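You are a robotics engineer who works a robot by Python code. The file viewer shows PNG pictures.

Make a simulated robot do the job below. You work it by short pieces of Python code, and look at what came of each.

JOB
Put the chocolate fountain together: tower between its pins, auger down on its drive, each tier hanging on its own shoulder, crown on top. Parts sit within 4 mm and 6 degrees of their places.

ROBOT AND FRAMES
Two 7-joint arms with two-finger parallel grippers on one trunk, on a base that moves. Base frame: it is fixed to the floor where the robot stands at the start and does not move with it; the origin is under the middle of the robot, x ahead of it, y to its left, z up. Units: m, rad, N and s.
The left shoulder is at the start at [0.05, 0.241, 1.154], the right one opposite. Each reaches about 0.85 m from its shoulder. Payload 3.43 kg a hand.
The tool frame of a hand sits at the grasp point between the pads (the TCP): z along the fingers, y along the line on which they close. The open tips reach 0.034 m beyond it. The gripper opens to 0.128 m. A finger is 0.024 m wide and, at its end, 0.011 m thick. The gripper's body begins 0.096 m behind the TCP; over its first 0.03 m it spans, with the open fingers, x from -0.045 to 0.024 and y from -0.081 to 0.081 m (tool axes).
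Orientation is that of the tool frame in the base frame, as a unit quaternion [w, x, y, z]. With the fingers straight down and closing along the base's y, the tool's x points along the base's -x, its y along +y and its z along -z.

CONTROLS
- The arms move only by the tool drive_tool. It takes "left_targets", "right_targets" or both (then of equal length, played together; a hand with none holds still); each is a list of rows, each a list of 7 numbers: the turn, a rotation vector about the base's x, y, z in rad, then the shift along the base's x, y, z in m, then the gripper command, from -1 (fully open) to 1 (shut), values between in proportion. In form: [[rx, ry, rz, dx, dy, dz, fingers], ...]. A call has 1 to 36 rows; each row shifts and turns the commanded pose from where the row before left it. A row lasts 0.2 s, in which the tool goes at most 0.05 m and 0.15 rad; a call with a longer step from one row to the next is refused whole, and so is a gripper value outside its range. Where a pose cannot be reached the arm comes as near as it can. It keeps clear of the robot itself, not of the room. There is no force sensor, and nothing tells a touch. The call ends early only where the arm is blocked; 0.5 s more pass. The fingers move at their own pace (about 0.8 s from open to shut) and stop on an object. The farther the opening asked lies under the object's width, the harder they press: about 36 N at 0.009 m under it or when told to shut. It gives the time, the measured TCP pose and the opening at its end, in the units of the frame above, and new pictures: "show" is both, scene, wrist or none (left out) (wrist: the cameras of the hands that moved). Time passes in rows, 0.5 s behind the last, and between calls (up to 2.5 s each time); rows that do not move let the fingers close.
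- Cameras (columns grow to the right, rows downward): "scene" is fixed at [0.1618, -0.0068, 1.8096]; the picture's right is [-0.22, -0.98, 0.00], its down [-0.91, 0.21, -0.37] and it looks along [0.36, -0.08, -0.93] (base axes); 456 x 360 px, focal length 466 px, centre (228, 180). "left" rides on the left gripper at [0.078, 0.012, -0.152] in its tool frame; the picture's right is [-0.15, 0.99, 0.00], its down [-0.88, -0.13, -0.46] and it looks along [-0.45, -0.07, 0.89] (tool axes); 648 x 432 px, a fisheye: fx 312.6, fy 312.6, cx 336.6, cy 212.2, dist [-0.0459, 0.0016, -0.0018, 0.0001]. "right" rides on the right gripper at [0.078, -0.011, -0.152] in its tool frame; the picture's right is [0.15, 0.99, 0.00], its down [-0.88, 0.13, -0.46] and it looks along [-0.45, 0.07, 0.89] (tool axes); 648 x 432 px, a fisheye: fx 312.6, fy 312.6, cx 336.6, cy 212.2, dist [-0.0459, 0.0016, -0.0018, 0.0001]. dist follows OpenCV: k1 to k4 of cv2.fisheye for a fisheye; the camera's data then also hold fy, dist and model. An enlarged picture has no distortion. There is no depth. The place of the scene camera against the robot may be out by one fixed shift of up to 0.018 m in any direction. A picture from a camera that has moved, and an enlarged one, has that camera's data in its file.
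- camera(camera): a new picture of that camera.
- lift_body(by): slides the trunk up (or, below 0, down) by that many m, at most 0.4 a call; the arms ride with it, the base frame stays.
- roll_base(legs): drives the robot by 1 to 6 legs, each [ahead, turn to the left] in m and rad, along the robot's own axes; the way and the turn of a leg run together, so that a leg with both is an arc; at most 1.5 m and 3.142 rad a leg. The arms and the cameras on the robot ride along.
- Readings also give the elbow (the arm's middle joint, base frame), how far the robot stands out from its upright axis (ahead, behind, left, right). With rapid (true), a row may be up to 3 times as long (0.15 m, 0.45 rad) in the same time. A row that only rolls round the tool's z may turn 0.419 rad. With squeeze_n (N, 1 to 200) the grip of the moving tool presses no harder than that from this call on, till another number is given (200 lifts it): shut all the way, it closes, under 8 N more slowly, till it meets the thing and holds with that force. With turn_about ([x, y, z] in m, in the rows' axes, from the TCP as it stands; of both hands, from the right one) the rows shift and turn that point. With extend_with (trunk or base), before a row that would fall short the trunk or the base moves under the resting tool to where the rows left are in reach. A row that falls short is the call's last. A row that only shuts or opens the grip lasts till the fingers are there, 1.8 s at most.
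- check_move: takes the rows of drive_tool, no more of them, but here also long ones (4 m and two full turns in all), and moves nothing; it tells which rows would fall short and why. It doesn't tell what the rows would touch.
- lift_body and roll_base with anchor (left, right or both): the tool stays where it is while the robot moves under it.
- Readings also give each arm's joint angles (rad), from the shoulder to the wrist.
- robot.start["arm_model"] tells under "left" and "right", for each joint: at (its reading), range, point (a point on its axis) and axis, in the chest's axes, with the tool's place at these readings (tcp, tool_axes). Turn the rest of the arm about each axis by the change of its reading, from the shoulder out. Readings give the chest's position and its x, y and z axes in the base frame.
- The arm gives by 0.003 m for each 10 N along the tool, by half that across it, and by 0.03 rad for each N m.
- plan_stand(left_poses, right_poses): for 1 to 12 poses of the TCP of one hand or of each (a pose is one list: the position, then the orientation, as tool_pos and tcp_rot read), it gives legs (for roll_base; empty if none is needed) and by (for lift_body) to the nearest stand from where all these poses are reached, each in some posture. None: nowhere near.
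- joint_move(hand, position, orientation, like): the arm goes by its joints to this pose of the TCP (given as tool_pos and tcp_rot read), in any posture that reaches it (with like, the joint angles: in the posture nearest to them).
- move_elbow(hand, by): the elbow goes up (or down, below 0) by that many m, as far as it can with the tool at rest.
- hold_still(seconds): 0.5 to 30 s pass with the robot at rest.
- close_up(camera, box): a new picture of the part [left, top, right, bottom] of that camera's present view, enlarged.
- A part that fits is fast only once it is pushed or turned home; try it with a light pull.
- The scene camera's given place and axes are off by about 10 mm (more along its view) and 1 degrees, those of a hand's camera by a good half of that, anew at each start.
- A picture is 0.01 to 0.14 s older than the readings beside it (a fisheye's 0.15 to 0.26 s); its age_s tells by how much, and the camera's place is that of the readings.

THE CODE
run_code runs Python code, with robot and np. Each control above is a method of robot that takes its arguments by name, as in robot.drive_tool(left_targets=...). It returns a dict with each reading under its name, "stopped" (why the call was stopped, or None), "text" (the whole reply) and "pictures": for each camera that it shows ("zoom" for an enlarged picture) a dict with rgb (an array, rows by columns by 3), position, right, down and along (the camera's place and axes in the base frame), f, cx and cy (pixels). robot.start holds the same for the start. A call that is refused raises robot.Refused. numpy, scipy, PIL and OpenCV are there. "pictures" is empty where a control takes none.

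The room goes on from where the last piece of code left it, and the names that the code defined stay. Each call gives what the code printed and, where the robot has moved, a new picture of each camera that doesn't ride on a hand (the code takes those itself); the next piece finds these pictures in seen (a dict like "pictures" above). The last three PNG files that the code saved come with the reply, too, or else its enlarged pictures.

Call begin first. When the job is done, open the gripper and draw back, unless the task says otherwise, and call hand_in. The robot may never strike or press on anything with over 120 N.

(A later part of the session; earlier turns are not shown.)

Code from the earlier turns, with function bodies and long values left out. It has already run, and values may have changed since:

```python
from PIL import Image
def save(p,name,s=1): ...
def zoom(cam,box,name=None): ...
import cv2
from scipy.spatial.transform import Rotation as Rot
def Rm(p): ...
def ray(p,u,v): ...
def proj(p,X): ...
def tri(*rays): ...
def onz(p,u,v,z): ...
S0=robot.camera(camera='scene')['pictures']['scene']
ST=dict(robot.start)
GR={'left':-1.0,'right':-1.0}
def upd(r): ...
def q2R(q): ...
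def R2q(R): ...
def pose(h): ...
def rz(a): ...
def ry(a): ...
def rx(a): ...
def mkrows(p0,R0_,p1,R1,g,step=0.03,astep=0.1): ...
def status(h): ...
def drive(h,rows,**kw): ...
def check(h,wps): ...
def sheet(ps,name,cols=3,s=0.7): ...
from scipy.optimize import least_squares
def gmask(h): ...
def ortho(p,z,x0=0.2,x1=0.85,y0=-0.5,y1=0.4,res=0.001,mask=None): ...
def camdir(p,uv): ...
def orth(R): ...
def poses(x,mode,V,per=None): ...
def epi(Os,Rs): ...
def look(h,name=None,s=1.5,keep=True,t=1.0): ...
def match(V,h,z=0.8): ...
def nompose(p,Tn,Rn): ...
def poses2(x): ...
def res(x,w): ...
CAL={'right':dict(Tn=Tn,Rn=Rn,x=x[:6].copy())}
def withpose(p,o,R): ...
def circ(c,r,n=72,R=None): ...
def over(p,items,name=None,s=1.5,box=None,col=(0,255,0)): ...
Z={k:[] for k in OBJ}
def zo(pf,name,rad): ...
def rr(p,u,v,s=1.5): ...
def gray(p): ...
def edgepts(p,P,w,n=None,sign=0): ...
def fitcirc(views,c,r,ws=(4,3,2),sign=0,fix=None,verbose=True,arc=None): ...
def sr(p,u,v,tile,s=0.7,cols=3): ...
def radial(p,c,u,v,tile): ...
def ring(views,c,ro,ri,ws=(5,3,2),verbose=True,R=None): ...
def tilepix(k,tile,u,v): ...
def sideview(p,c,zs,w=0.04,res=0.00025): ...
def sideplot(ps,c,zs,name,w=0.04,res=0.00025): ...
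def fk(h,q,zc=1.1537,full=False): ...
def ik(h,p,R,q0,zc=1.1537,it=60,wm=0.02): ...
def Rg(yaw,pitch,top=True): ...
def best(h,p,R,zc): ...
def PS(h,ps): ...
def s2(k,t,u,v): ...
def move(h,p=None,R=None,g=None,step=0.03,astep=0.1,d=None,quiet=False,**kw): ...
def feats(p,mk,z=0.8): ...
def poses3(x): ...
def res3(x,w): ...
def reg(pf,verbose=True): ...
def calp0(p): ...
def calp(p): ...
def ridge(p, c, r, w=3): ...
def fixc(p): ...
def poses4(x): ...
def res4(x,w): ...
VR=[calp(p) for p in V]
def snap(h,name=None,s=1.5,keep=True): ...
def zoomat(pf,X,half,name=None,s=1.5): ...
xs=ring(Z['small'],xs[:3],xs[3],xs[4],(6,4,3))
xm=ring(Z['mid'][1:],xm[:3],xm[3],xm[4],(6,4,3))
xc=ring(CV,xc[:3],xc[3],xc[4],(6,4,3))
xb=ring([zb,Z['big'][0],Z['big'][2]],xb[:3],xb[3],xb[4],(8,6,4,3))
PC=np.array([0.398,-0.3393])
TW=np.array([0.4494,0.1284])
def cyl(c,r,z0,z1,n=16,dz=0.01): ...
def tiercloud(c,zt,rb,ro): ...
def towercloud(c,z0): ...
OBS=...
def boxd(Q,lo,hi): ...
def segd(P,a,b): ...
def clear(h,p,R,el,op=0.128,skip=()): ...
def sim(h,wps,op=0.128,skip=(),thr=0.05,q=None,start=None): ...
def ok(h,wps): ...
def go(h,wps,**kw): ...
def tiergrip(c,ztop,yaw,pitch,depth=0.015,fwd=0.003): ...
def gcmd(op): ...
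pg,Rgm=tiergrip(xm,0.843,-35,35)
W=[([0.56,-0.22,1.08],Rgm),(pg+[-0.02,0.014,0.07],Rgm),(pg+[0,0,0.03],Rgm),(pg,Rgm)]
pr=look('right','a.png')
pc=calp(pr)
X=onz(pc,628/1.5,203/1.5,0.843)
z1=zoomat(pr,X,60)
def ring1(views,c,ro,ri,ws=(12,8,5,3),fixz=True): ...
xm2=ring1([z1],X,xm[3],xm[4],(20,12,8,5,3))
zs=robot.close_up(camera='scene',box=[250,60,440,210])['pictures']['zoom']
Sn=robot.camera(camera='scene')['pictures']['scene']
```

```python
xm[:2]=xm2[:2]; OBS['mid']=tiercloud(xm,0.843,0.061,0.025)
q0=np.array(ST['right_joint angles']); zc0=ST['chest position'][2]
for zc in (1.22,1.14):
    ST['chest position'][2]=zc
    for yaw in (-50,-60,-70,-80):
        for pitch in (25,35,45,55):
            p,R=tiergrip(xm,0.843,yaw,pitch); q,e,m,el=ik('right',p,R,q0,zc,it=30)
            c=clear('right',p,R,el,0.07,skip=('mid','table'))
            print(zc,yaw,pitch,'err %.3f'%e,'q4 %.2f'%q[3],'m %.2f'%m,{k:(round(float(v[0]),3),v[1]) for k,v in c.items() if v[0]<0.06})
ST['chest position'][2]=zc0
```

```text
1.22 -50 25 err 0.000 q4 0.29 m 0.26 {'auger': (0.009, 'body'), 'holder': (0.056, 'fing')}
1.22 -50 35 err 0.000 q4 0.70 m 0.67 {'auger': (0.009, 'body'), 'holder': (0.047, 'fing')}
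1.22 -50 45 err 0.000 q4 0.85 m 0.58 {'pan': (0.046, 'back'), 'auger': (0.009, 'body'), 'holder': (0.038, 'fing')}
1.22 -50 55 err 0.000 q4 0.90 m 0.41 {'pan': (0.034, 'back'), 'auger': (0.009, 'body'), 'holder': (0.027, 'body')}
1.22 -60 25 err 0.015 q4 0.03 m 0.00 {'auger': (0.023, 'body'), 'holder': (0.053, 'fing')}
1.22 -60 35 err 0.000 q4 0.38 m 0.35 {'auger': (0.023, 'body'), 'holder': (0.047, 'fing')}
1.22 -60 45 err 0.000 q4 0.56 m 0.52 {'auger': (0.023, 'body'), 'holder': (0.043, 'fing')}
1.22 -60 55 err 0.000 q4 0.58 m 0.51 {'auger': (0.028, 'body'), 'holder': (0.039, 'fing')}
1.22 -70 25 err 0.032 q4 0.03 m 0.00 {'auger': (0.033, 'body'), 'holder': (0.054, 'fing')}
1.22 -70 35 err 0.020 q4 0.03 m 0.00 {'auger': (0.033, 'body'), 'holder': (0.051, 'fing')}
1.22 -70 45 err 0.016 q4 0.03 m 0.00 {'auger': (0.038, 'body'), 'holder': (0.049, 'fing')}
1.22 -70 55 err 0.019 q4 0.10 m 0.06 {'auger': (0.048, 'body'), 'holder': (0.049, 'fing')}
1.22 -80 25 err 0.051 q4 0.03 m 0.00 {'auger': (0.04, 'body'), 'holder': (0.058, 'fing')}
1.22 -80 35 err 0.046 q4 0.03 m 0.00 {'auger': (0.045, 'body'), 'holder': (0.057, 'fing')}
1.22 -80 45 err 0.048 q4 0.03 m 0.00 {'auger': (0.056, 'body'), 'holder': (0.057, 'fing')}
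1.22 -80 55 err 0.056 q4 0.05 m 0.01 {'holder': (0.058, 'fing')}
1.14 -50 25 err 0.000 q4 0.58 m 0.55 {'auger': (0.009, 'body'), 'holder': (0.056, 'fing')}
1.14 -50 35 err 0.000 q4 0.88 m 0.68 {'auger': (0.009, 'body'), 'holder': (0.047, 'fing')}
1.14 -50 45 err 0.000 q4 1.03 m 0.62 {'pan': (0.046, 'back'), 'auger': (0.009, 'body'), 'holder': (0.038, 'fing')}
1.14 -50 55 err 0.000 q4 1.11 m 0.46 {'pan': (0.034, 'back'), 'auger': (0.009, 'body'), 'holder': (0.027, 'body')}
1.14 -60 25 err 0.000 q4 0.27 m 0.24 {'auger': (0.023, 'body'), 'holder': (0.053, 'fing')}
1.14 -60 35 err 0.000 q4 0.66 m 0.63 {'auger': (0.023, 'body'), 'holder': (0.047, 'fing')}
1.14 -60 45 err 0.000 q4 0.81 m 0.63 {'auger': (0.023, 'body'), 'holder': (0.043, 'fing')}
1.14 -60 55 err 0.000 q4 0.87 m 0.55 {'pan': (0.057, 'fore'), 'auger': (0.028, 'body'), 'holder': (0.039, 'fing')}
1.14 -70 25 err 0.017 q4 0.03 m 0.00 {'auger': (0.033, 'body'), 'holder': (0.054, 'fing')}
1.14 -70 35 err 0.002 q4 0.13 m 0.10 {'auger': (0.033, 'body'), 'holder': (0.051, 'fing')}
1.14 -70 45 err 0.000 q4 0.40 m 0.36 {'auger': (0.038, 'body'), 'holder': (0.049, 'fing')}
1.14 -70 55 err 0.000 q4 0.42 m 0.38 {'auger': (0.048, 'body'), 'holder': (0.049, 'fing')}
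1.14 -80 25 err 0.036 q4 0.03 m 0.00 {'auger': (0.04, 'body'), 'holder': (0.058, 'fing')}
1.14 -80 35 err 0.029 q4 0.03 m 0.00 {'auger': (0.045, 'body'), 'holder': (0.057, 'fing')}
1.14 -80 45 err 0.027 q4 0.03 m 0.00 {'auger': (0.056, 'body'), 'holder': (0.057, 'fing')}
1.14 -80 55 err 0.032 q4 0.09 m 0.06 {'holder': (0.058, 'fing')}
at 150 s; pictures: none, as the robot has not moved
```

```python
pg,Rgm=tiergrip(xm,0.843,-65,45); print(pg)
W=[([0.665,-0.29,0.95],Rg(-40,37)),([0.64,-0.27,1.06],Rg(-55,42))]
sim('right',W,0.08); go('right',W,step=0.02)
upd(robot.lift_body(by=-0.08)); status('right'); print(ST['chest position'])
W=[([0.68,-0.32,0.95],Rgm),(pg+[0,0,0.05],Rgm),(pg,Rgm)]
sim('right',W,0.075); GR['right']=gcmd(0.075); go('right',W[:2],step=0.015)
pr=look('right','a.png'); reg(pr); z1=zoomat(pr,[xm[0],xm[1],0.843],60)
xm2=ring1([z1],xm,xm[3],xm[4],(20,12,8,5,3)); over(z1,[circ(xm[:3],xm[3]),circ(xm[:3],xm[4])],'b.png',s=1.3)
```

```text
[ 0.6989 -0.3673  0.8598]
 -> [ 0.665 -0.29   0.95 ] ikerr 0.000 q [ 1.7  0.5 -2.1  1.3 -2.   1.1  1.7] el [ 0.33 -0.36  1.25] {'auger': (0.038, 'body')}
 -> [ 0.64 -0.27  1.06] ikerr 0.000 q [ 1.9  0.4 -2.1  1.3 -1.9  1.5  1.9] el [ 0.33 -0.33  1.31] {}
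right t 152.4 pos [ 0.6403 -0.2678  1.0621] z [ 0.3872 -0.5453 -0.7435] y [-0.8189 -0.5738 -0.0057] open 0.0802 q [ 1.895  0.367 -2.075  1.297 -1.881  1.492  1.89 ] elb [0.3324, -0.3363, 1.3105] stopped None
right t 153.8 pos [ 0.6401 -0.269   0.9804] z [ 0.3848 -0.5462 -0.744 ] y [-0.8195 -0.5731 -0.0032] open 0.0802 q [ 1.897  0.365 -2.08   1.299 -1.878  1.491  1.892] elb [0.3339, -0.3361, 1.2288] stopped None
[-0.0007, -0.0011, 1.1438]
 -> [ 0.68 -0.32  0.95] ikerr 0.000 q [ 1.8  0.3 -2.1  0.9 -1.9  1.5  1.8] el [ 0.35 -0.3   1.19] {}
 -> [ 0.6989 -0.3673  0.9098] ikerr 0.000 q [ 1.6  0.3 -2.1  0.7 -1.9  1.3  1.7] el [ 0.35 -0.31  1.16] {'auger': (0.03, 'body'), 'mid': (0.037, 'fing')}
 -> [ 0.6989 -0.3673  0.8598] ikerr 0.000 q [ 1.5  0.2 -2.2  0.6 -1.9  1.2  1.8] el [ 0.35 -0.29  1.12] {'auger': (0.03, 'body'), 'holder': (0.044, 'fing'), 'mid': (0.009, 'fing'), 'table': (0.027, 'fing')}
right t 156.7 pos [ 0.6984 -0.3677  0.9093] z [ 0.3004 -0.6446 -0.703 ] y [-0.9065 -0.4221 -0.0003] open 0.0754 q [ 1.646  0.272 -2.131  0.75  -1.93   1.323  1.758] elb [0.354, -0.3109, 1.1563] stopped None
reg: few 5
ring1 [ 0.7068 -0.3842  0.8435  0.0248  0.0226] med 0.49 237
at 158 s; pictures: scene, a.png, b.png
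```

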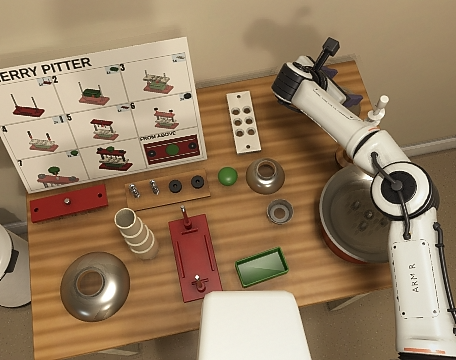

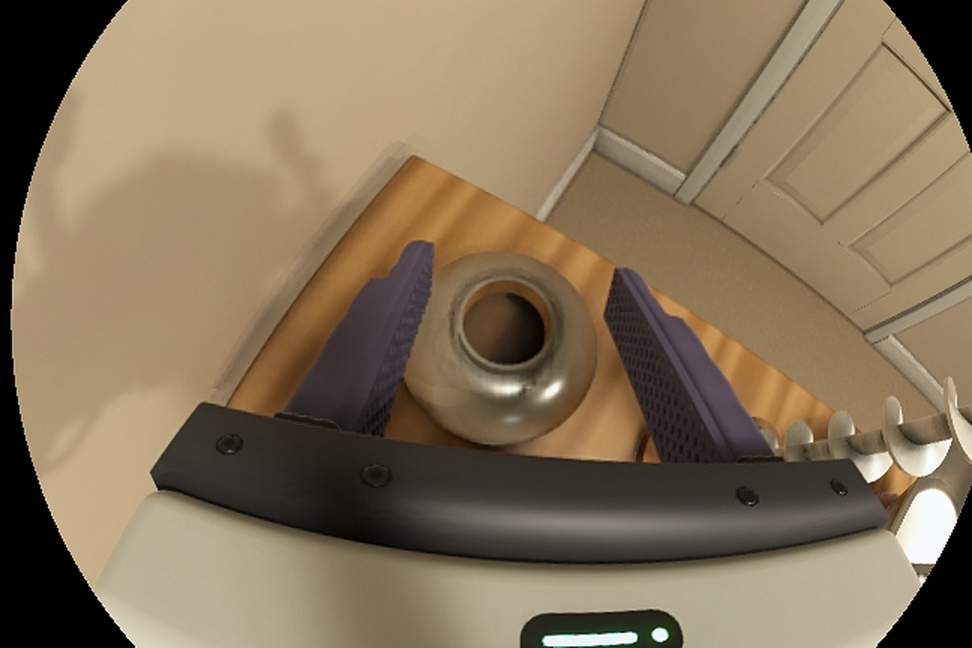

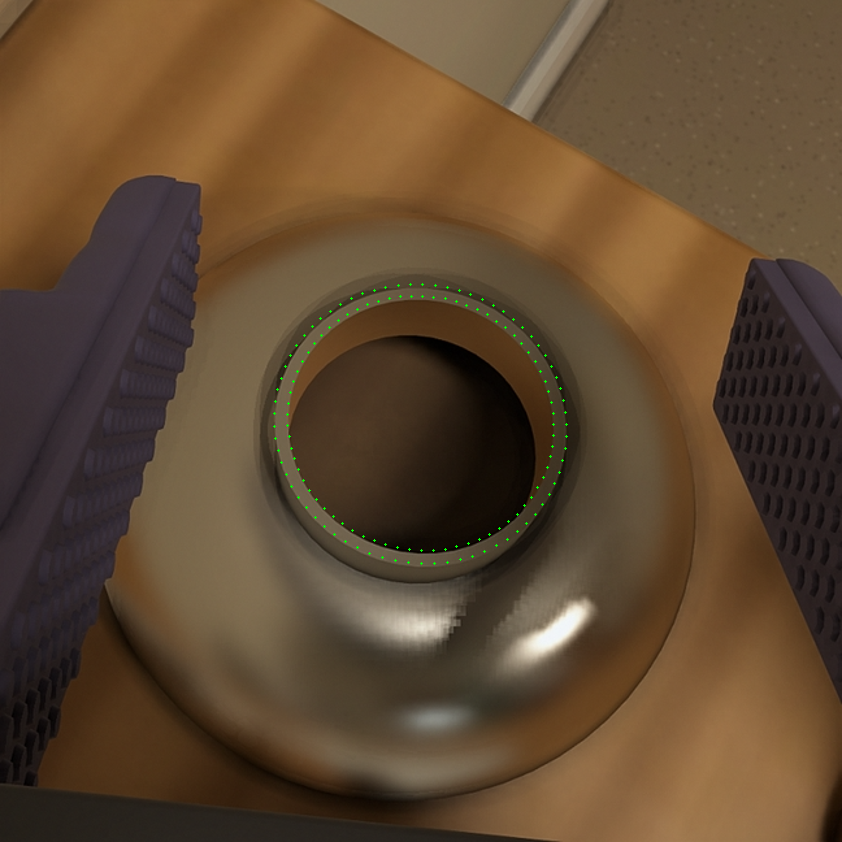

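```python
def intool(z_,u,v,zt=0.034,s=1.3):
    o,d=rr(z_,u,v,s); c=CAL[z_['hand']]; Rc=c['Rn']@Rot.from_rotvec(c['x'][:3]).as_matrix(); oc=c['Tn']+c['Rn']@c['x'][3:]
    d=Rc@(Rm(z_).T@d); return oc+d*(zt-oc[2])/d[2]
print(intool(z1,200,185),intool(z1,752,259),intool(z1,714,406))
xm[:2]=xm2[:2]; pg,Rgm=tiergrip(xm,0.843,-65,45)
def fine(h,p,R,step=0.008,n=2,tol=0.0008):
    r=move(h,p,R,step=step,quiet=True); assert not r['stopped']
    for i in range(n):
        upd(robot.hold_still(seconds=0.5)); p1,R1=pose(h)
        if np.linalg.norm(p1-p)<tol and Rot.from_matrix(R@R1.T).magnitude()<0.005: break
        r=move(h,p,R,quiet=True)
    status(h)
fine('right',pg,Rgm)
pr=look('right'); z1=zoomat(pr,[xm[0],xm[1],0.843],60,'a.png',1.3)
def grip(h,g,N=None,rows=6):
    GR[h]=g; kw={} if N is None else {'squeeze_n':N}
    r=drive(h,[[0,0,0,0,0,0,float(g)]]*rows,**kw); status(h); return r
xm2=ring1([z1],xm,xm[3],xm[4],(20,12,8,5,3))
assert np.linalg.norm(xm2[:2]-xm[:2])<0.003
grip('right',1.0,25)
pr=look('right'); z1=zoomat(pr,[xm[0],xm[1],0.843],60,'b.png',1.3); ring1([z1],xm,xm[3],xm[4],(20,12,8,5,3))
```

```text
[ 0.011  -0.0385  0.034 ] [0.0109 0.039  0.034 ] [-0.0124  0.0391  0.034 ]
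right t 161.6 pos [ 0.6999 -0.3672  0.8589] z [ 0.2912 -0.6425 -0.7088] y [-0.9085 -0.4178  0.0053] open 0.0754 q [ 1.534  0.222 -2.133  0.632 -1.943  1.26   1.759] elb [0.3535, -0.2908, 1.1232] stopped None
ring1 [ 0.7076 -0.3842  0.8435  0.0248  0.0226] med 0.27 215
right t 164.9 pos [ 0.6991 -0.3685  0.8609] z [ 0.2952 -0.6448 -0.7051] y [-0.9085 -0.418   0.0019] open 0.0492 q [ 1.536  0.222 -2.135  0.634 -1.946  1.26   1.765] elb [0.3535, -0.2908, 1.1232] stopped None
ring1 [ 0.7062 -0.3851  0.8435  0.0248  0.0226] med 0.3 188
at 166 s; pictures: scene, a.png, b.png
```

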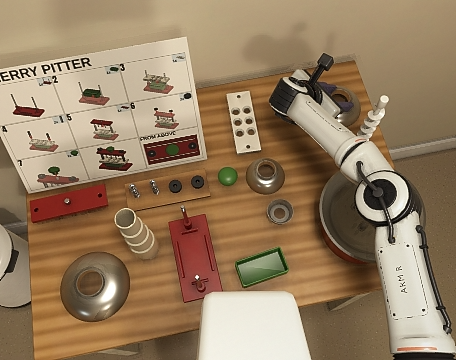

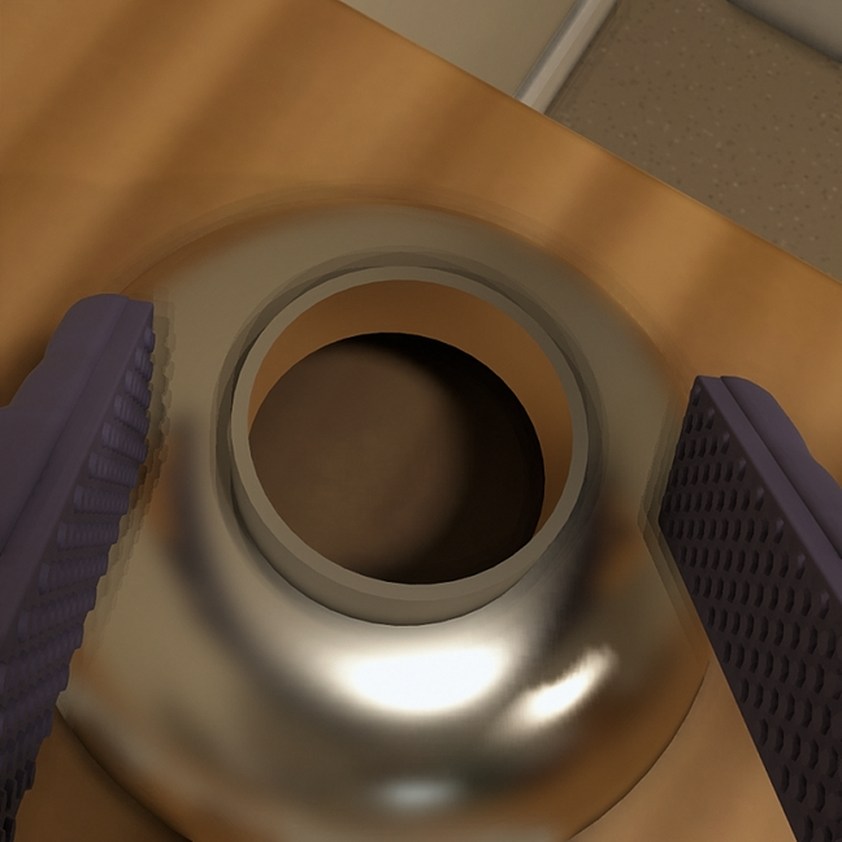

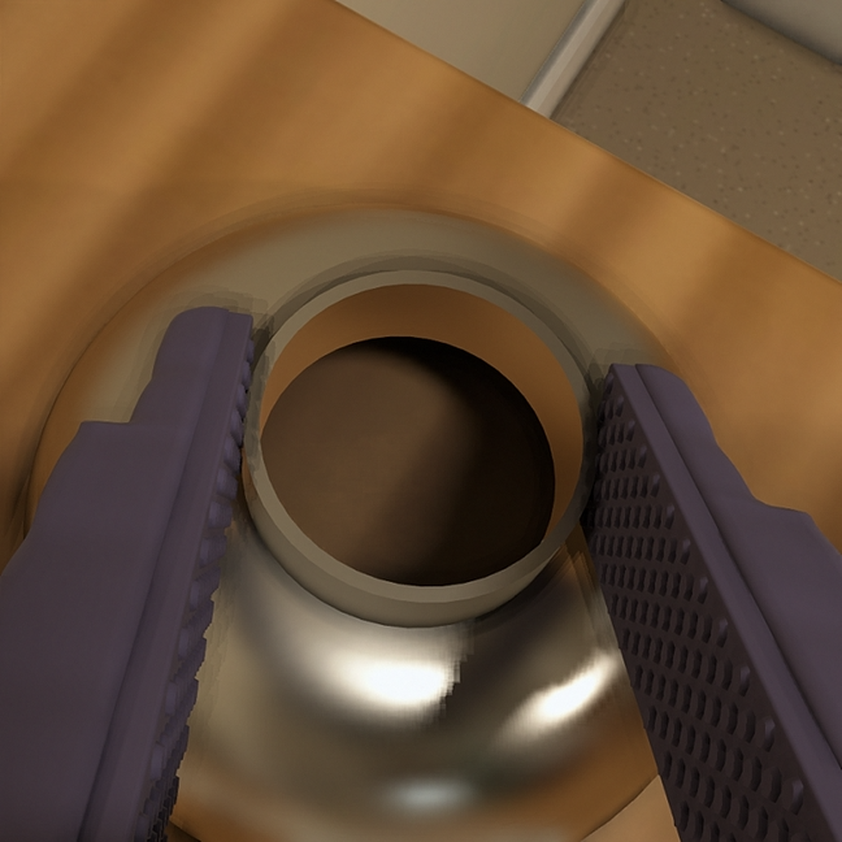

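```python
p_,R_=pose('right'); 
go('right',[(p_+[0,0,0.04],Rgm)],step=0.01)
pr=look('right'); z1=zoomat(pr,[xm[0],xm[1],0.883],75,'a.png',1.3)
def tierpose(z_,c,ro,ri,rb,h=0.018,ws=(14,8,5,3),verbose=True,views=None):
    # 5-dof fit: top ring (inner+outer) and lower bore edge
    x=np.array([*c[:3],0,0],float); views=views or [z_]
    def model(y):
        R=Rot.from_rotvec([y[3],y[4],0]).as_matrix()
        return [circ(y[:3],ro,120,R),circ(y[:3],ri,120,R),circ(y[:3]-h*R[:,2],ri,120,R)]
    for w in ws:
        E=[]
        for p in views:
            m=model(x); e=[edgepts(p,m[0],w,sign=-1),edgepts(p,m[1],w,sign=0 if w<4 else 1),edgepts(p,m[2],w,sign=0)]
            top=proj(p,m[1]).astype(np.float32); vis=np.array([cv2.pointPolygonTest(top,(float(u),float(v)),True)>w+3 for u,v in proj(p,m[2])])
            e[2]=(e[2][0],e[2][1],e[2][2]&vis); E.append(e)
        def f(y):
            m=model(y); return np.concatenate([((proj(p,mm)-a[0])*a[1]).sum(1)[a[2]] for p,e in zip(views,E) for mm,a in zip(m,e)])
        s=least_squares(f,x,loss='cauchy',f_scale=1.0,x_scale=[.001,.001,.001,.03,.03]); x=s.x
    if verbose: print('tier',x[:3],'tilt deg',np.degrees(x[3:]),'med',np.median(abs(s.fun)).round(2),[[int(a[2].sum()) for a in e] for e in E])
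    return x,model(x)
x_,m_=tierpose(z1,[0.7065,-0.385,0.883],xm[3],xm[4],0.06); over(z1,m_,'a.png',s=1.3)
p_,R_=pose('right'); print(R_.T@(x_[:3]-p_))
```

```text
right t 167.4 pos [ 0.6998 -0.3669  0.8992] z [ 0.3    -0.6354 -0.7116] y [-0.9049 -0.4257 -0.0013] open 0.0492 q [ 1.623  0.269 -2.119  0.731 -1.936  1.312  1.749] elb [0.354, -0.3099, 1.1493] stopped None
tier [ 0.7064 -0.3849  0.8791] tilt deg [-0.5909 -0.2539] med 0.31 [[107, 109, 57]]
[-0.0006  0.0014  0.0275]
at 168 s; pictures: scene, a.png
```

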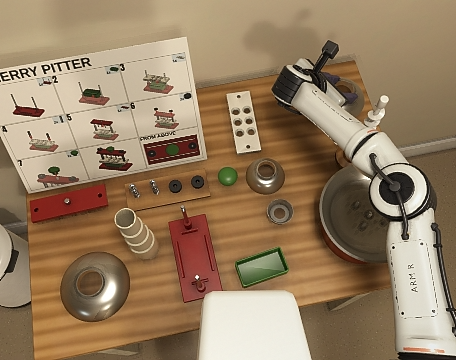

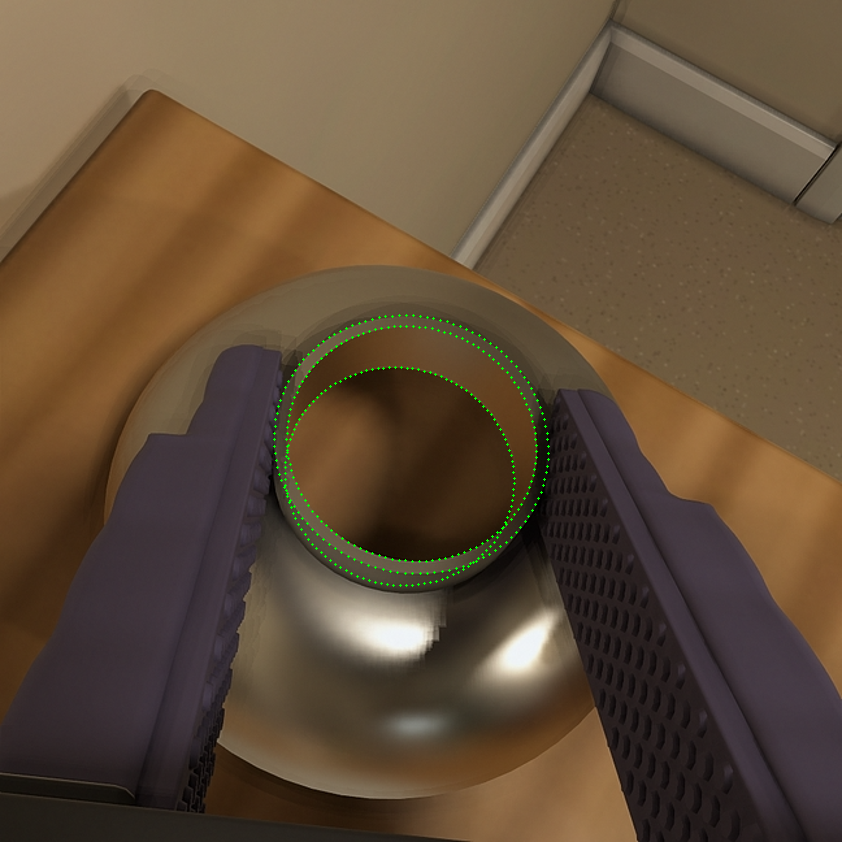

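```python
STG=np.array([0.465,-0.072])
over(VR[3],[circ([*STG,0.802],0.061)],'a.png',s=2)
pg2,Rg2=tiergrip(STG,0.843,10,45)
W=[([0.69,-0.33,0.95],Rgm),([0.62,-0.20,1.0],Rg(-40,45)),([0.50,-0.12,1.02],Rg(0,45)),(pg2+[0,-0.02,0.13],Rg2),(pg2+[0,0,0.04],Rg2),(pg2,Rg2)]
sim('right',W,0.05,skip=('mid',),thr=0.06); print(ok('right',W))
```

```text
-> [ 0.69 -0.33  0.95] ikerr 0.000 q [ 1.7  0.2 -2.1  0.8 -1.9  1.4  1.8] el [ 0.35 -0.3   1.18] {'auger': (0.037, 'body')}
 -> [ 0.62 -0.2   1.  ] ikerr 0.000 q [ 2.   0.4 -2.   1.5 -2.   1.5  1.9] el [ 0.33 -0.33  1.25] {}
 -> [ 0.5  -0.12  1.02] ikerr 0.000 q [ 2.1  0.6 -2.   2.2 -2.1  1.3  1.7] el [ 0.28 -0.4   1.28] {}
 -> [ 0.446  -0.0953  0.9898] ikerr 0.000 q [ 2.1  0.6 -2.   2.4 -2.2  1.2  1.8] el [ 0.28 -0.4   1.26] {}
 -> [ 0.446  -0.0753  0.8998] ikerr 0.000 q [ 1.8  0.5 -2.1  2.3 -2.5  1.3  2. ] el [ 0.33 -0.37  1.21] {'post1': (0.034, 'body'), 'post2': (0.056, 'fing'), 'crown': (0.052, 'fing')}
 -> [ 0.446  -0.0753  0.8598] ikerr 0.000 q [ 1.7  0.4 -2.2  2.3 -2.7  1.3  2. ] el [ 0.33 -0.36  1.18] {'post1': (0.034, 'body'), 'post2': (0.055, 'fing'), 'crown': (0.036, 'fing'), 'tray': (0.043, 'fing'), 'table': (0.027, 'fing')}
True
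at 168 s; pictures: scene, a.png
```

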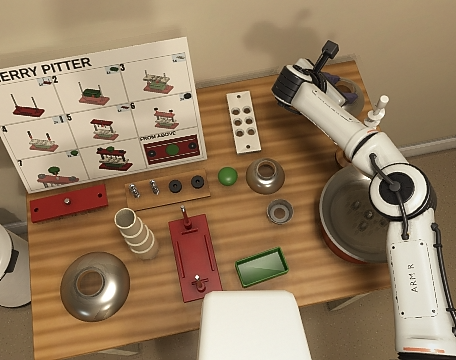

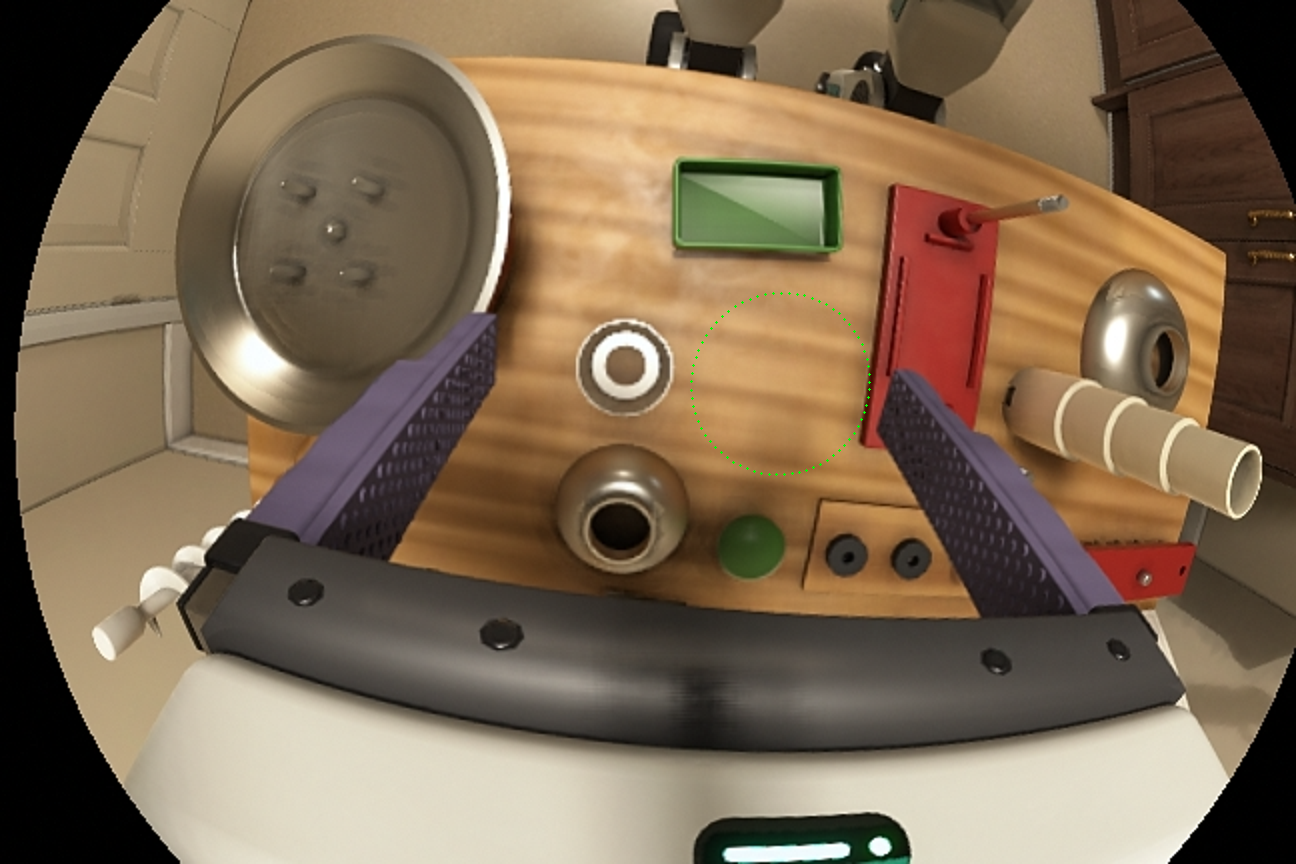

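```python
STG=np.array([0.467,-0.079]); pg2,Rg2=tiergrip(STG,0.843,10,45)
W=[([0.69,-0.33,0.95],Rgm),([0.62,-0.20,1.0],Rg(-40,45)),([0.50,-0.12,1.02],Rg(0,45)),(pg2+[0,-0.02,0.13],Rg2),(pg2+[0,0,0.03],Rg2)]
go('right',W,step=0.02,astep=0.08)
pr=look('right','a.png'); reg(pr); z1=zoomat(pr,[*STG,0.873],75)
x_,m_=tierpose(z1,[*STG,0.871],xm[3],xm[4],0.06); over(z1,m_,'b.png',s=1.3)
p_,R_=pose('right'); print(R_.T@(x_[:3]-p_))
```

```text
right t 176.7 pos [ 0.4484 -0.0824  0.8892] z [ 0.6957  0.1235 -0.7076] y [ 0.1731 -0.9849 -0.0017] open 0.0492 q [ 1.815  0.489 -2.161  2.316 -2.566  1.269  1.97 ] elb [0.3258, -0.3724, 1.203] stopped None
reg n 533 rot [ 0.06 -0.02 -0.06] mm [ 0.7 -0.   0.1] med 0.41 0.27
tier [ 0.4674 -0.0803  0.8708] tilt deg [ 0.2951 -0.6919] med 0.28 [[120, 119, 58]]
[0.0001 0.0013 0.0265]
at 178 s; pictures: scene, a.png, b.png
```

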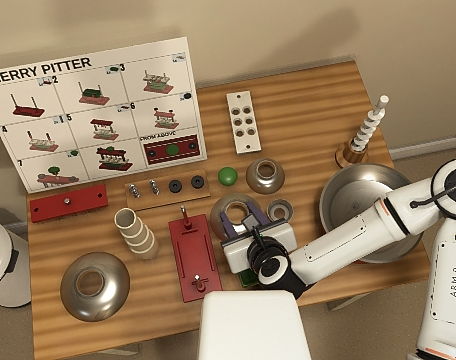

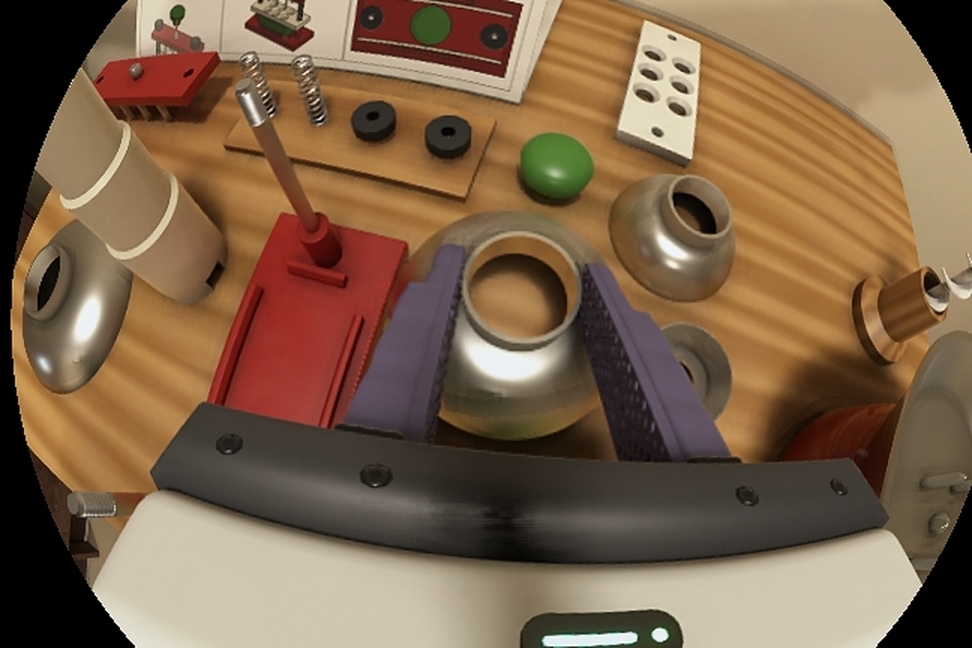

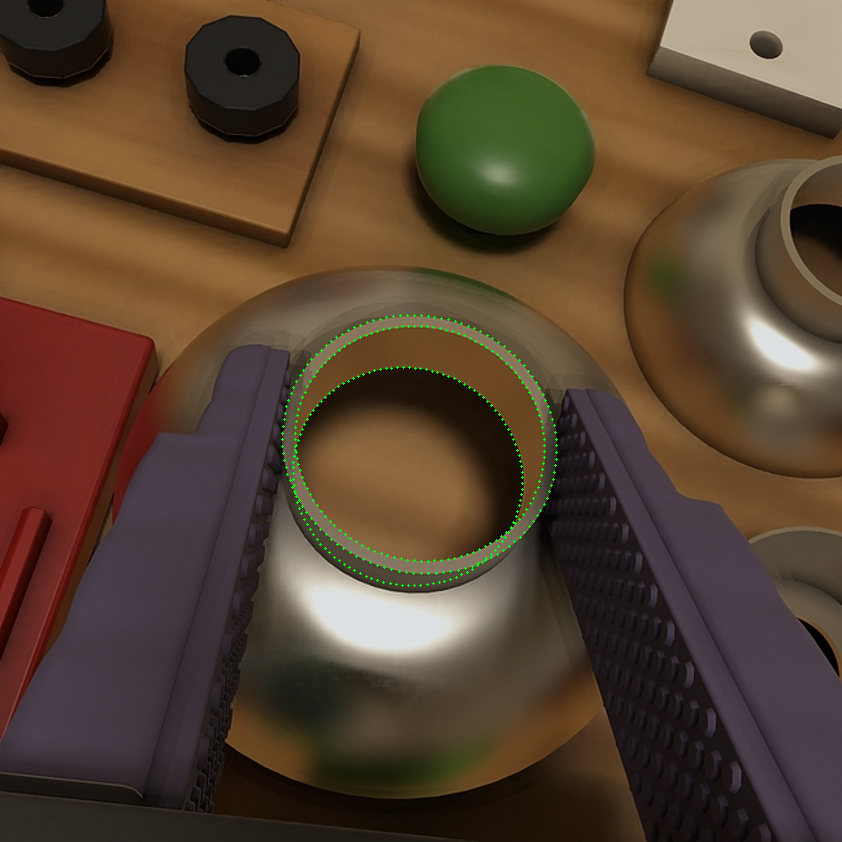

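```python
move('right',d=[0,0,-0.029],step=0.006)
grip('right',gcmd(0.072),rows=5)
move('right',d=[0,0,0.05],step=0.012)
pr=look('right'); reg(pr); z1=zoomat(pr,[*STG,0.843],70)
xm=ring1([z1],[*STG,0.843],xm[3],xm[4],(20,12,8,5,3)); over(z1,[circ(xm[:3],xm[3]),circ(xm[:3],xm[4]),circ([*xm[:2],0.803],0.06)],'a.png',s=1.3)
OBS['mid']=tiercloud(xm,0.843,0.061,0.025)
go('right',[([0.45,-0.10,1.03],Rg(10,45))])
upd(robot.lift_body(by=0.08)); status('right'); print(ST['chest position'],ST['trunk travel left (down, up)'])
```

```text
right t 179.0 pos [ 0.4486 -0.0821  0.8602] z [ 0.6946  0.1216 -0.7091] y [ 0.1724 -0.985   0.    ] open 0.0492 q [ 1.74   0.468 -2.204  2.278 -2.662  1.269  2.005] elb [0.3316, -0.3669, 1.1801] stopped None
right t 180.6 pos [ 0.4478 -0.0834  0.8609] z [ 0.6962  0.1225 -0.7073] y [ 0.1743 -0.9847  0.001 ] open 0.0721 q [ 1.738  0.468 -2.203  2.279 -2.663  1.272  2.007] elb [0.3313, -0.3663, 1.179] stopped None
right t 182.0 pos [ 0.4479 -0.0835  0.9102] z [ 0.696   0.1244 -0.7072] y [ 0.1751 -0.9846 -0.0008] open 0.0721 q [ 1.866  0.51  -2.126  2.34  -2.498  1.267  1.937] elb [0.3201, -0.3787, 1.2164] stopped None
reg n 693 rot [ 0.07 -0.01 -0.02] mm [ 0.6 -0.1 -0.1] med 0.35 0.27
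ring1 [ 0.4666 -0.0804  0.843   0.0248  0.0226] med 0.24 241
right t 184.4 pos [ 0.4487 -0.1     1.0309] z [ 0.694   0.126  -0.7089] y [ 0.1757 -0.9844 -0.0029] open 0.0721 q [ 2.192  0.658 -1.963  2.372 -2.049  1.211  1.679] elb [0.2651, -0.4166, 1.2871] stopped None
right t 185.9 pos [ 0.4501 -0.1004  1.1086] z [ 0.694   0.126  -0.7089] y [ 0.1757 -0.9844 -0.0029] open 0.0721 q [ 2.189  0.656 -1.963  2.372 -2.051  1.213  1.679] elb [0.2628, -0.4143, 1.3663] stopped None
[0.001, -0.0007, 1.2217] [-0.395, 0.006]
at 186 s; pictures: scene, a.png
```

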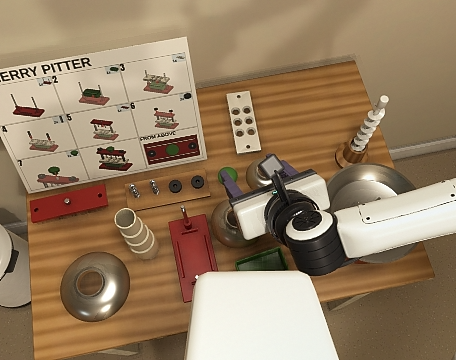

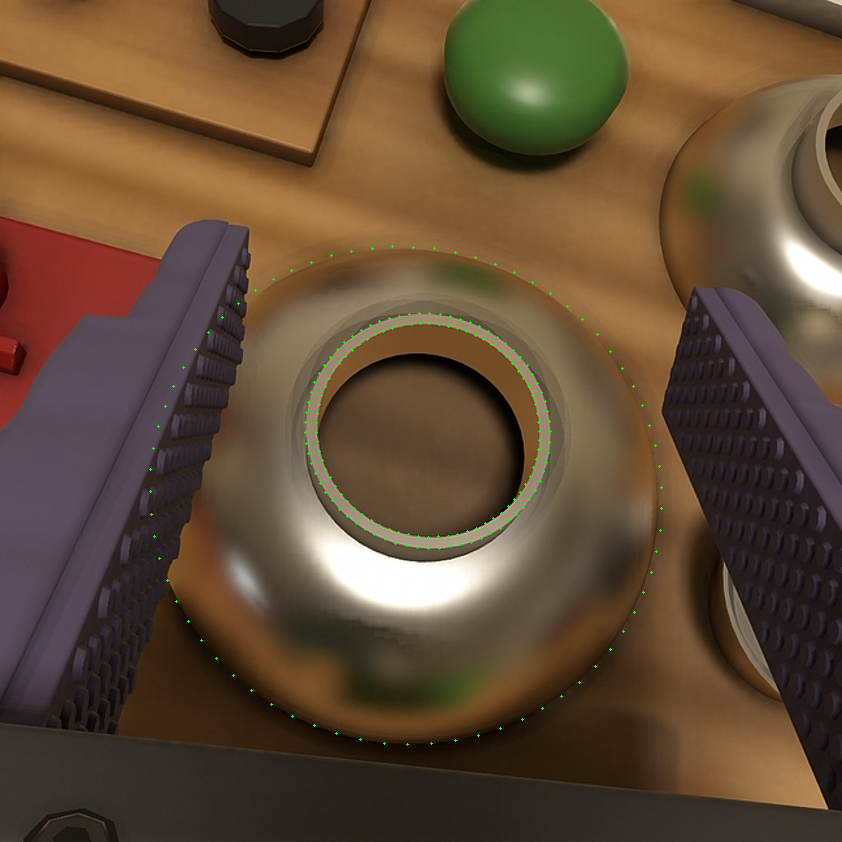

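```python
Rt=Rg(55,45); pt=np.array([*TW,1.003])-0.012*Rt[:,2]
W=[([0.42,0.04,1.12],Rt),(pt+[0,0,0.06],Rt),(pt,Rt),(pt+[0,0,0.18],Rt),([0.42,-0.15,1.19],Rt),(pt+[*(PC-TW),0.18],Rt),(pt+[*(PC-TW),0.094],Rt)]
sim('right',W,0.075,thr=0.06); print(ok('right',W))
GR['right']=gcmd(0.075); go('right',W[:2],step=0.02)
pr=look('right','a.png'); reg(pr); z1=zoomat(pr,[*TW,1.0],70)
print(ridge(z1,[*TW,1.0244],0.0174,10)); over(z1,[circ([*TW,1.0244],0.019),circ([*TW,0.8],0.028)],'b.png',s=1.3)
```

```text
-> [0.42 0.04 1.12] ikerr 0.000 q [ 2.1  0.5 -1.9  2.2 -1.8  0.7  0.9] el [ 0.29 -0.39  1.36] {}
 -> [0.4445 0.1214 1.0715] ikerr 0.000 q [ 2.   0.3 -1.9  2.  -2.   0.7  1.1] el [ 0.33 -0.3   1.33] {'tower': (0.024, 'fing')}
 -> [0.4445 0.1214 1.0115] ikerr 0.000 q [ 1.8  0.2 -2.   1.9 -2.2  0.7  1.2] el [ 0.35 -0.29  1.29] {'tower': (0.018, 'fing')}
 -> [0.4445 0.1214 1.1915] ikerr 0.000 q [ 2.2  0.3 -1.8  1.9 -1.5  0.8  0.8] el [ 0.3  -0.31  1.39] {'tower': (0.019, 'fing')}
 -> [ 0.42 -0.15  1.19] ikerr 0.000 q [ 2.2  1.2 -1.8  2.2 -1.2  1.   0.1] el [ 0.15 -0.52  1.29] {}
 -> [ 0.3931 -0.3463  1.1915] ikerr 0.000 q [ 2.2  1.7 -1.7  2.  -1.   1.4 -0.5] el [ 0.04 -0.55  1.21] {}
 -> [ 0.3931 -0.3463  1.1055] ikerr 0.000 q [ 2.1  1.8 -1.9  2.1 -1.1  1.2 -0.7] el [ 0.01 -0.55  1.19] {}
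True
right t 189.6 pos [0.4434 0.1207 1.0705] z [ 0.4082  0.5779 -0.7067] y [ 0.817  -0.5766  0.0004] open 0.0752 q [ 1.965  0.253 -1.908  1.957 -2.009  0.682  1.077] elb [0.3348, -0.299, 1.3327] stopped None
reg n 289 rot [ 0.02 -0.05 -0.03] mm [0.4 0.1 0.1] med 0.37 0.17
(array([0.4499, 0.1274, 1.0244]), np.float64(0.38188246390875813), np.int64(90))
at 191 s; pictures: scene, a.png, b.png
```

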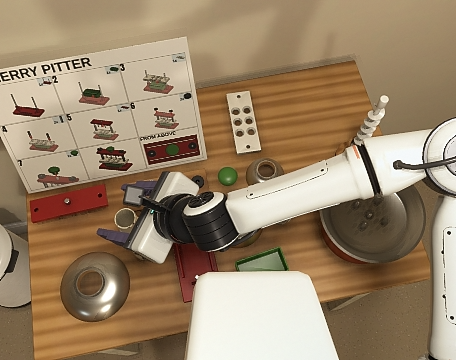

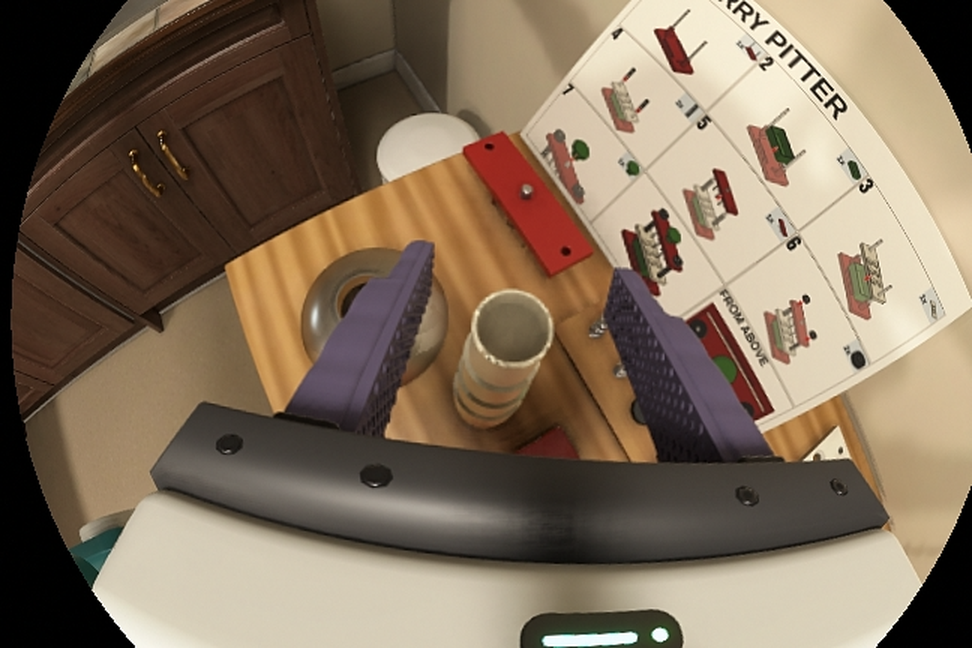

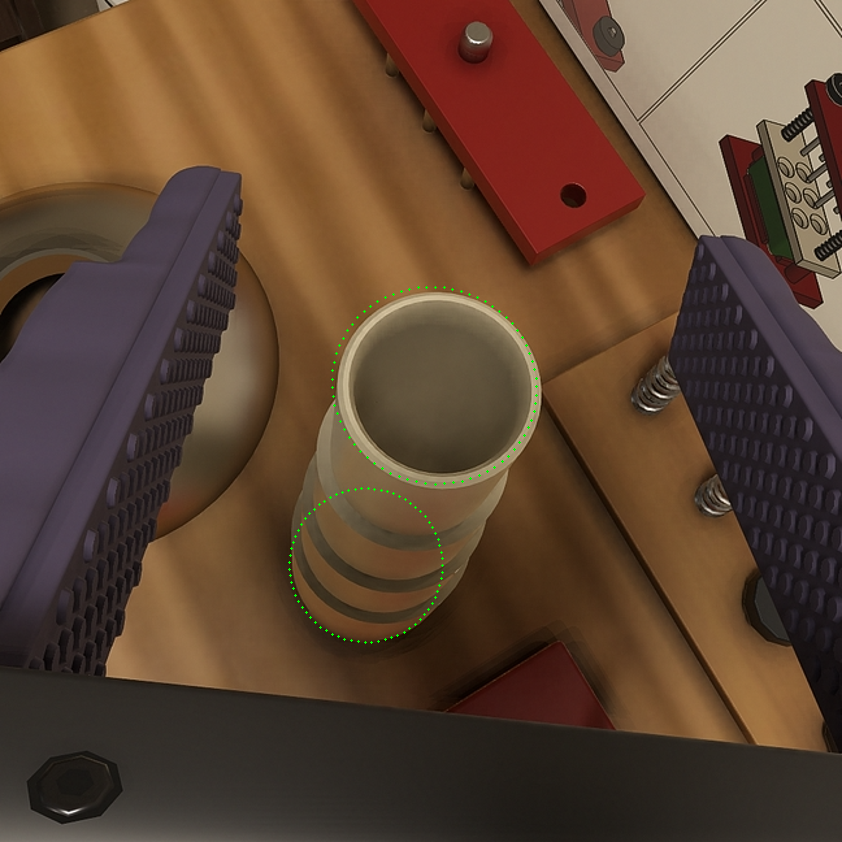

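```python
TW=np.array([0.4497,0.1279]); pt=np.array([*TW,1.003])-0.012*Rt[:,2]
fine('right',pt,Rt,n=1)
pr=look('right'); reg(pr); z1=zoomat(pr,[*TW,1.0],80); x_=ridge(z1,[*TW,1.0244],0.0174,10); print(x_)
assert np.linalg.norm(x_[0][:2]-TW)<0.002
grip('right',1.0,35,rows=7)
pr=look('right'); reg(pr); z1=zoomat(pr,[*TW,1.0],80); print(ridge(z1,[*TW,1.0244],0.0174,10)); over(z1,[circ([*TW,1.0244],0.019),circ([*TW,0.8],0.028)],'a.png',s=1.3)
pl=look('left','c.png'); reg(pl); z2=zoomat(pl,[*TW,0.92],70); sideplot([z2],TW,(0.76,1.06),'b.png',w=0.07,res=0.0003)
```

```text
right t 193.4 pos [0.4441 0.1217 1.0123] z [ 0.4065  0.5795 -0.7064] y [ 0.8183 -0.5747 -0.0006] open 0.0752 q [ 1.812  0.232 -1.955  1.943 -2.243  0.686  1.18 ] elb [0.3482, -0.2954, 1.2891] stopped None
reg n 327 rot [ 0.   -0.06 -0.04] mm [ 0.8 -0.1 -0.3] med 0.48 0.23
(array([0.4501, 0.1275, 1.0244]), np.float64(0.1800852232510099), np.int64(89))
right t 196.8 pos [0.444  0.122  1.0123] z [ 0.405   0.5753 -0.7106] y [ 0.8184 -0.5746  0.0013] open 0.0371 q [ 1.817  0.229 -1.955  1.939 -2.231  0.688  1.173] elb [0.347, -0.293, 1.2891] stopped None
reg n 354 rot [ 0.04 -0.04 -0.03] mm [0.4 0.1 0.1] med 0.34 0.22
(array([0.4498, 0.1279, 1.0244]), np.float64(0.19055736949163832), np.int64(90))
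reg n 117 rot [-0.02 -0.01  0.03] mm [-0.   0.1  0.1] med 0.3 0.22
at 199 s; pictures: scene, a.png, c.png, b.png
```

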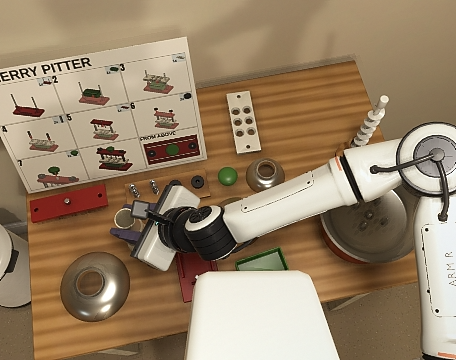

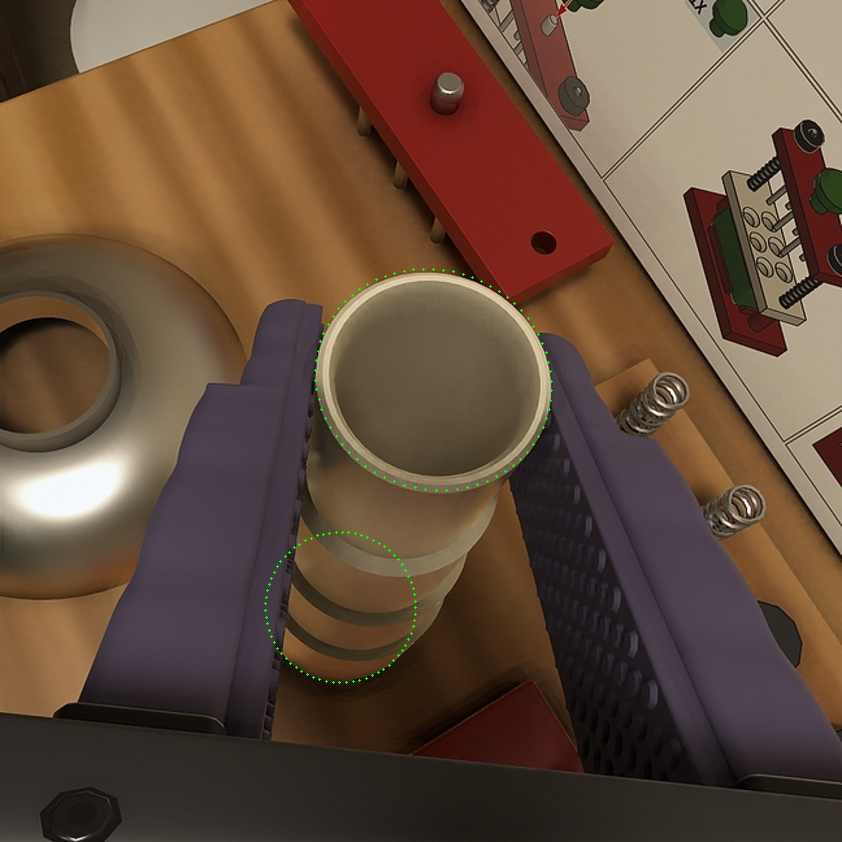

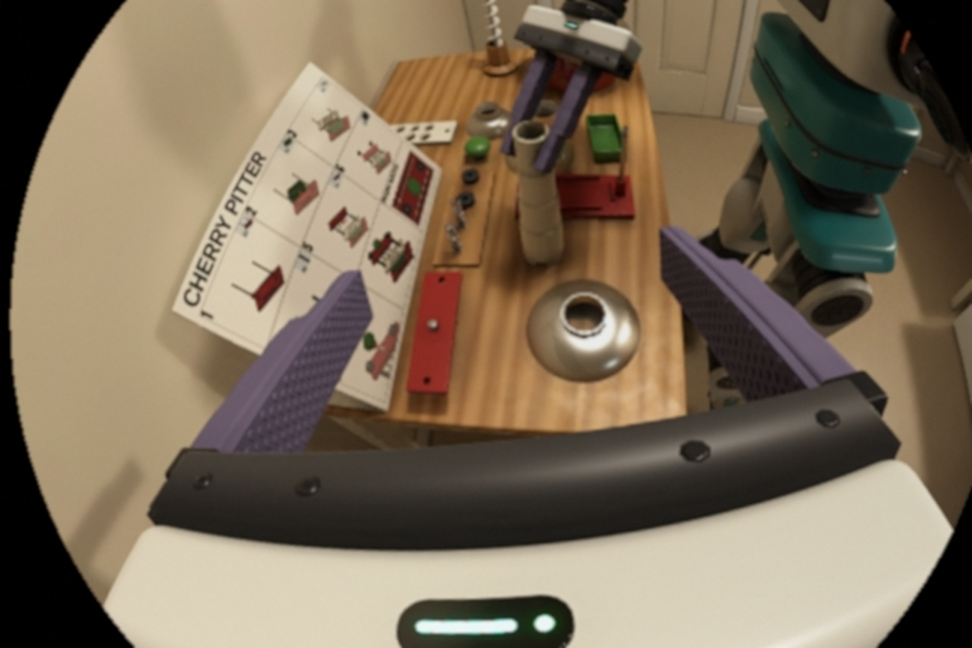

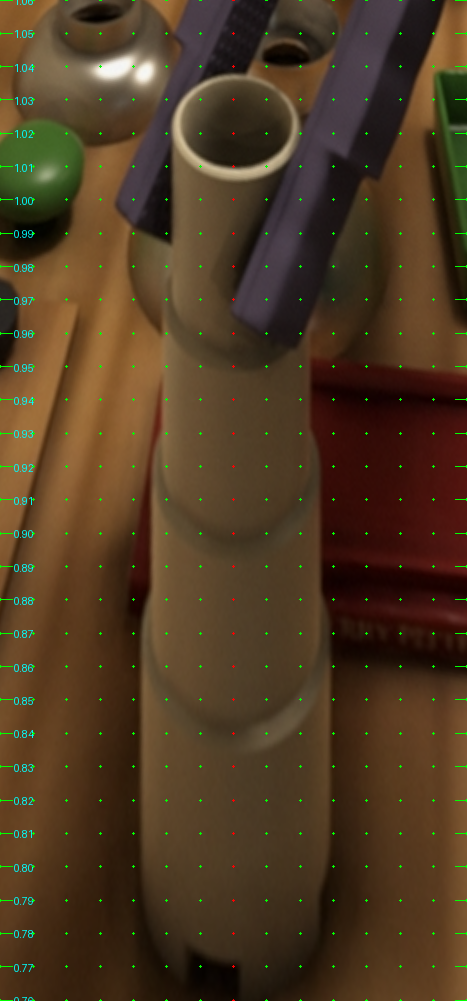

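```python
pgt,Rgt=pose('right')
go('right',[(pt+[0,0,0.02],Rt)],step=0.007)
go('right',[(pt+[0,0,0.185],Rt)],step=0.02)
pr=look('right'); z1=zoomat(pr,[*TW,1.185],80); over(z1,[circ([*TW,1.0244+0.185],0.019),circ([*TW,0.985],0.028)],'c.png',s=1)
go('right',[([0.42,-0.15,1.195],Rt),(pt+[*(PC-TW),0.185],Rt),(pt+[*(PC-TW),0.145],Rt)],step=0.02)
WL=[([0.50,0.25,1.18],Rg(-85,60)),([0.52,0.05,1.10],Rg(-90,62))]
sim('left',WL,skip=('tower',)); 
if ok('left',WL): go('left',WL)
pl=look('left','a.png'); reg(pl); z2=zoomat(pl,[*PC,0.95],45,'b.png',1.4)
```

```text
right t 199.9 pos [0.445  0.1197 1.0322] z [ 0.3989  0.5833 -0.7075] y [ 0.8242 -0.5663 -0.0022] open 0.037 q [ 1.857  0.248 -1.937  1.948 -2.161  0.675  1.126] elb [0.3449, -0.2983, 1.3035] stopped None
right t 202.1 pos [0.4452 0.1193 1.196 ] z [ 0.4088  0.5754 -0.7084] y [ 0.8181 -0.575   0.005 ] open 0.037 q [ 2.171  0.293 -1.738  1.848 -1.522  0.796  0.747] elb [0.2999, -0.3132, 1.3888] stopped None
right t 209.8 pos [ 0.3942 -0.3474  1.1552] z [ 0.4064  0.5763 -0.709 ] y [ 0.8187 -0.5742  0.0025] open 0.037 q [ 2.009  1.719 -1.621  2.016 -1.009  1.297 -0.618] elb [0.0269, -0.5477, 1.2128] stopped None
 -> [0.5  0.25 1.18] ikerr 0.000 q [ 2.1  1.1 -2.1  1.4 -0.3  1.3 -1.4] el [0.19 0.51 1.3 ] {}
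 -> [0.52 0.05 1.1 ] ikerr 0.000 q [ 1.9  0.7 -2.   1.5 -0.2  0.8 -1.5] el [0.29 0.43 1.28] {}
left t 213.9 pos [0.5196 0.0493 1.1006] z [ 0.0032 -0.8795 -0.4759] y [-1.     -0.0027 -0.0017] open 0.1279 q [ 1.848  0.731 -2.021  1.522 -0.223  0.827 -1.454] elb [0.2875, 0.4336, 1.2808] stopped None
reg n 160 rot [-0.02  0.02 -0.03] mm [-0.2 -0.1  0.1] med 0.31 0.3
at 215 s; pictures: scene, c.png, a.png, b.png
```

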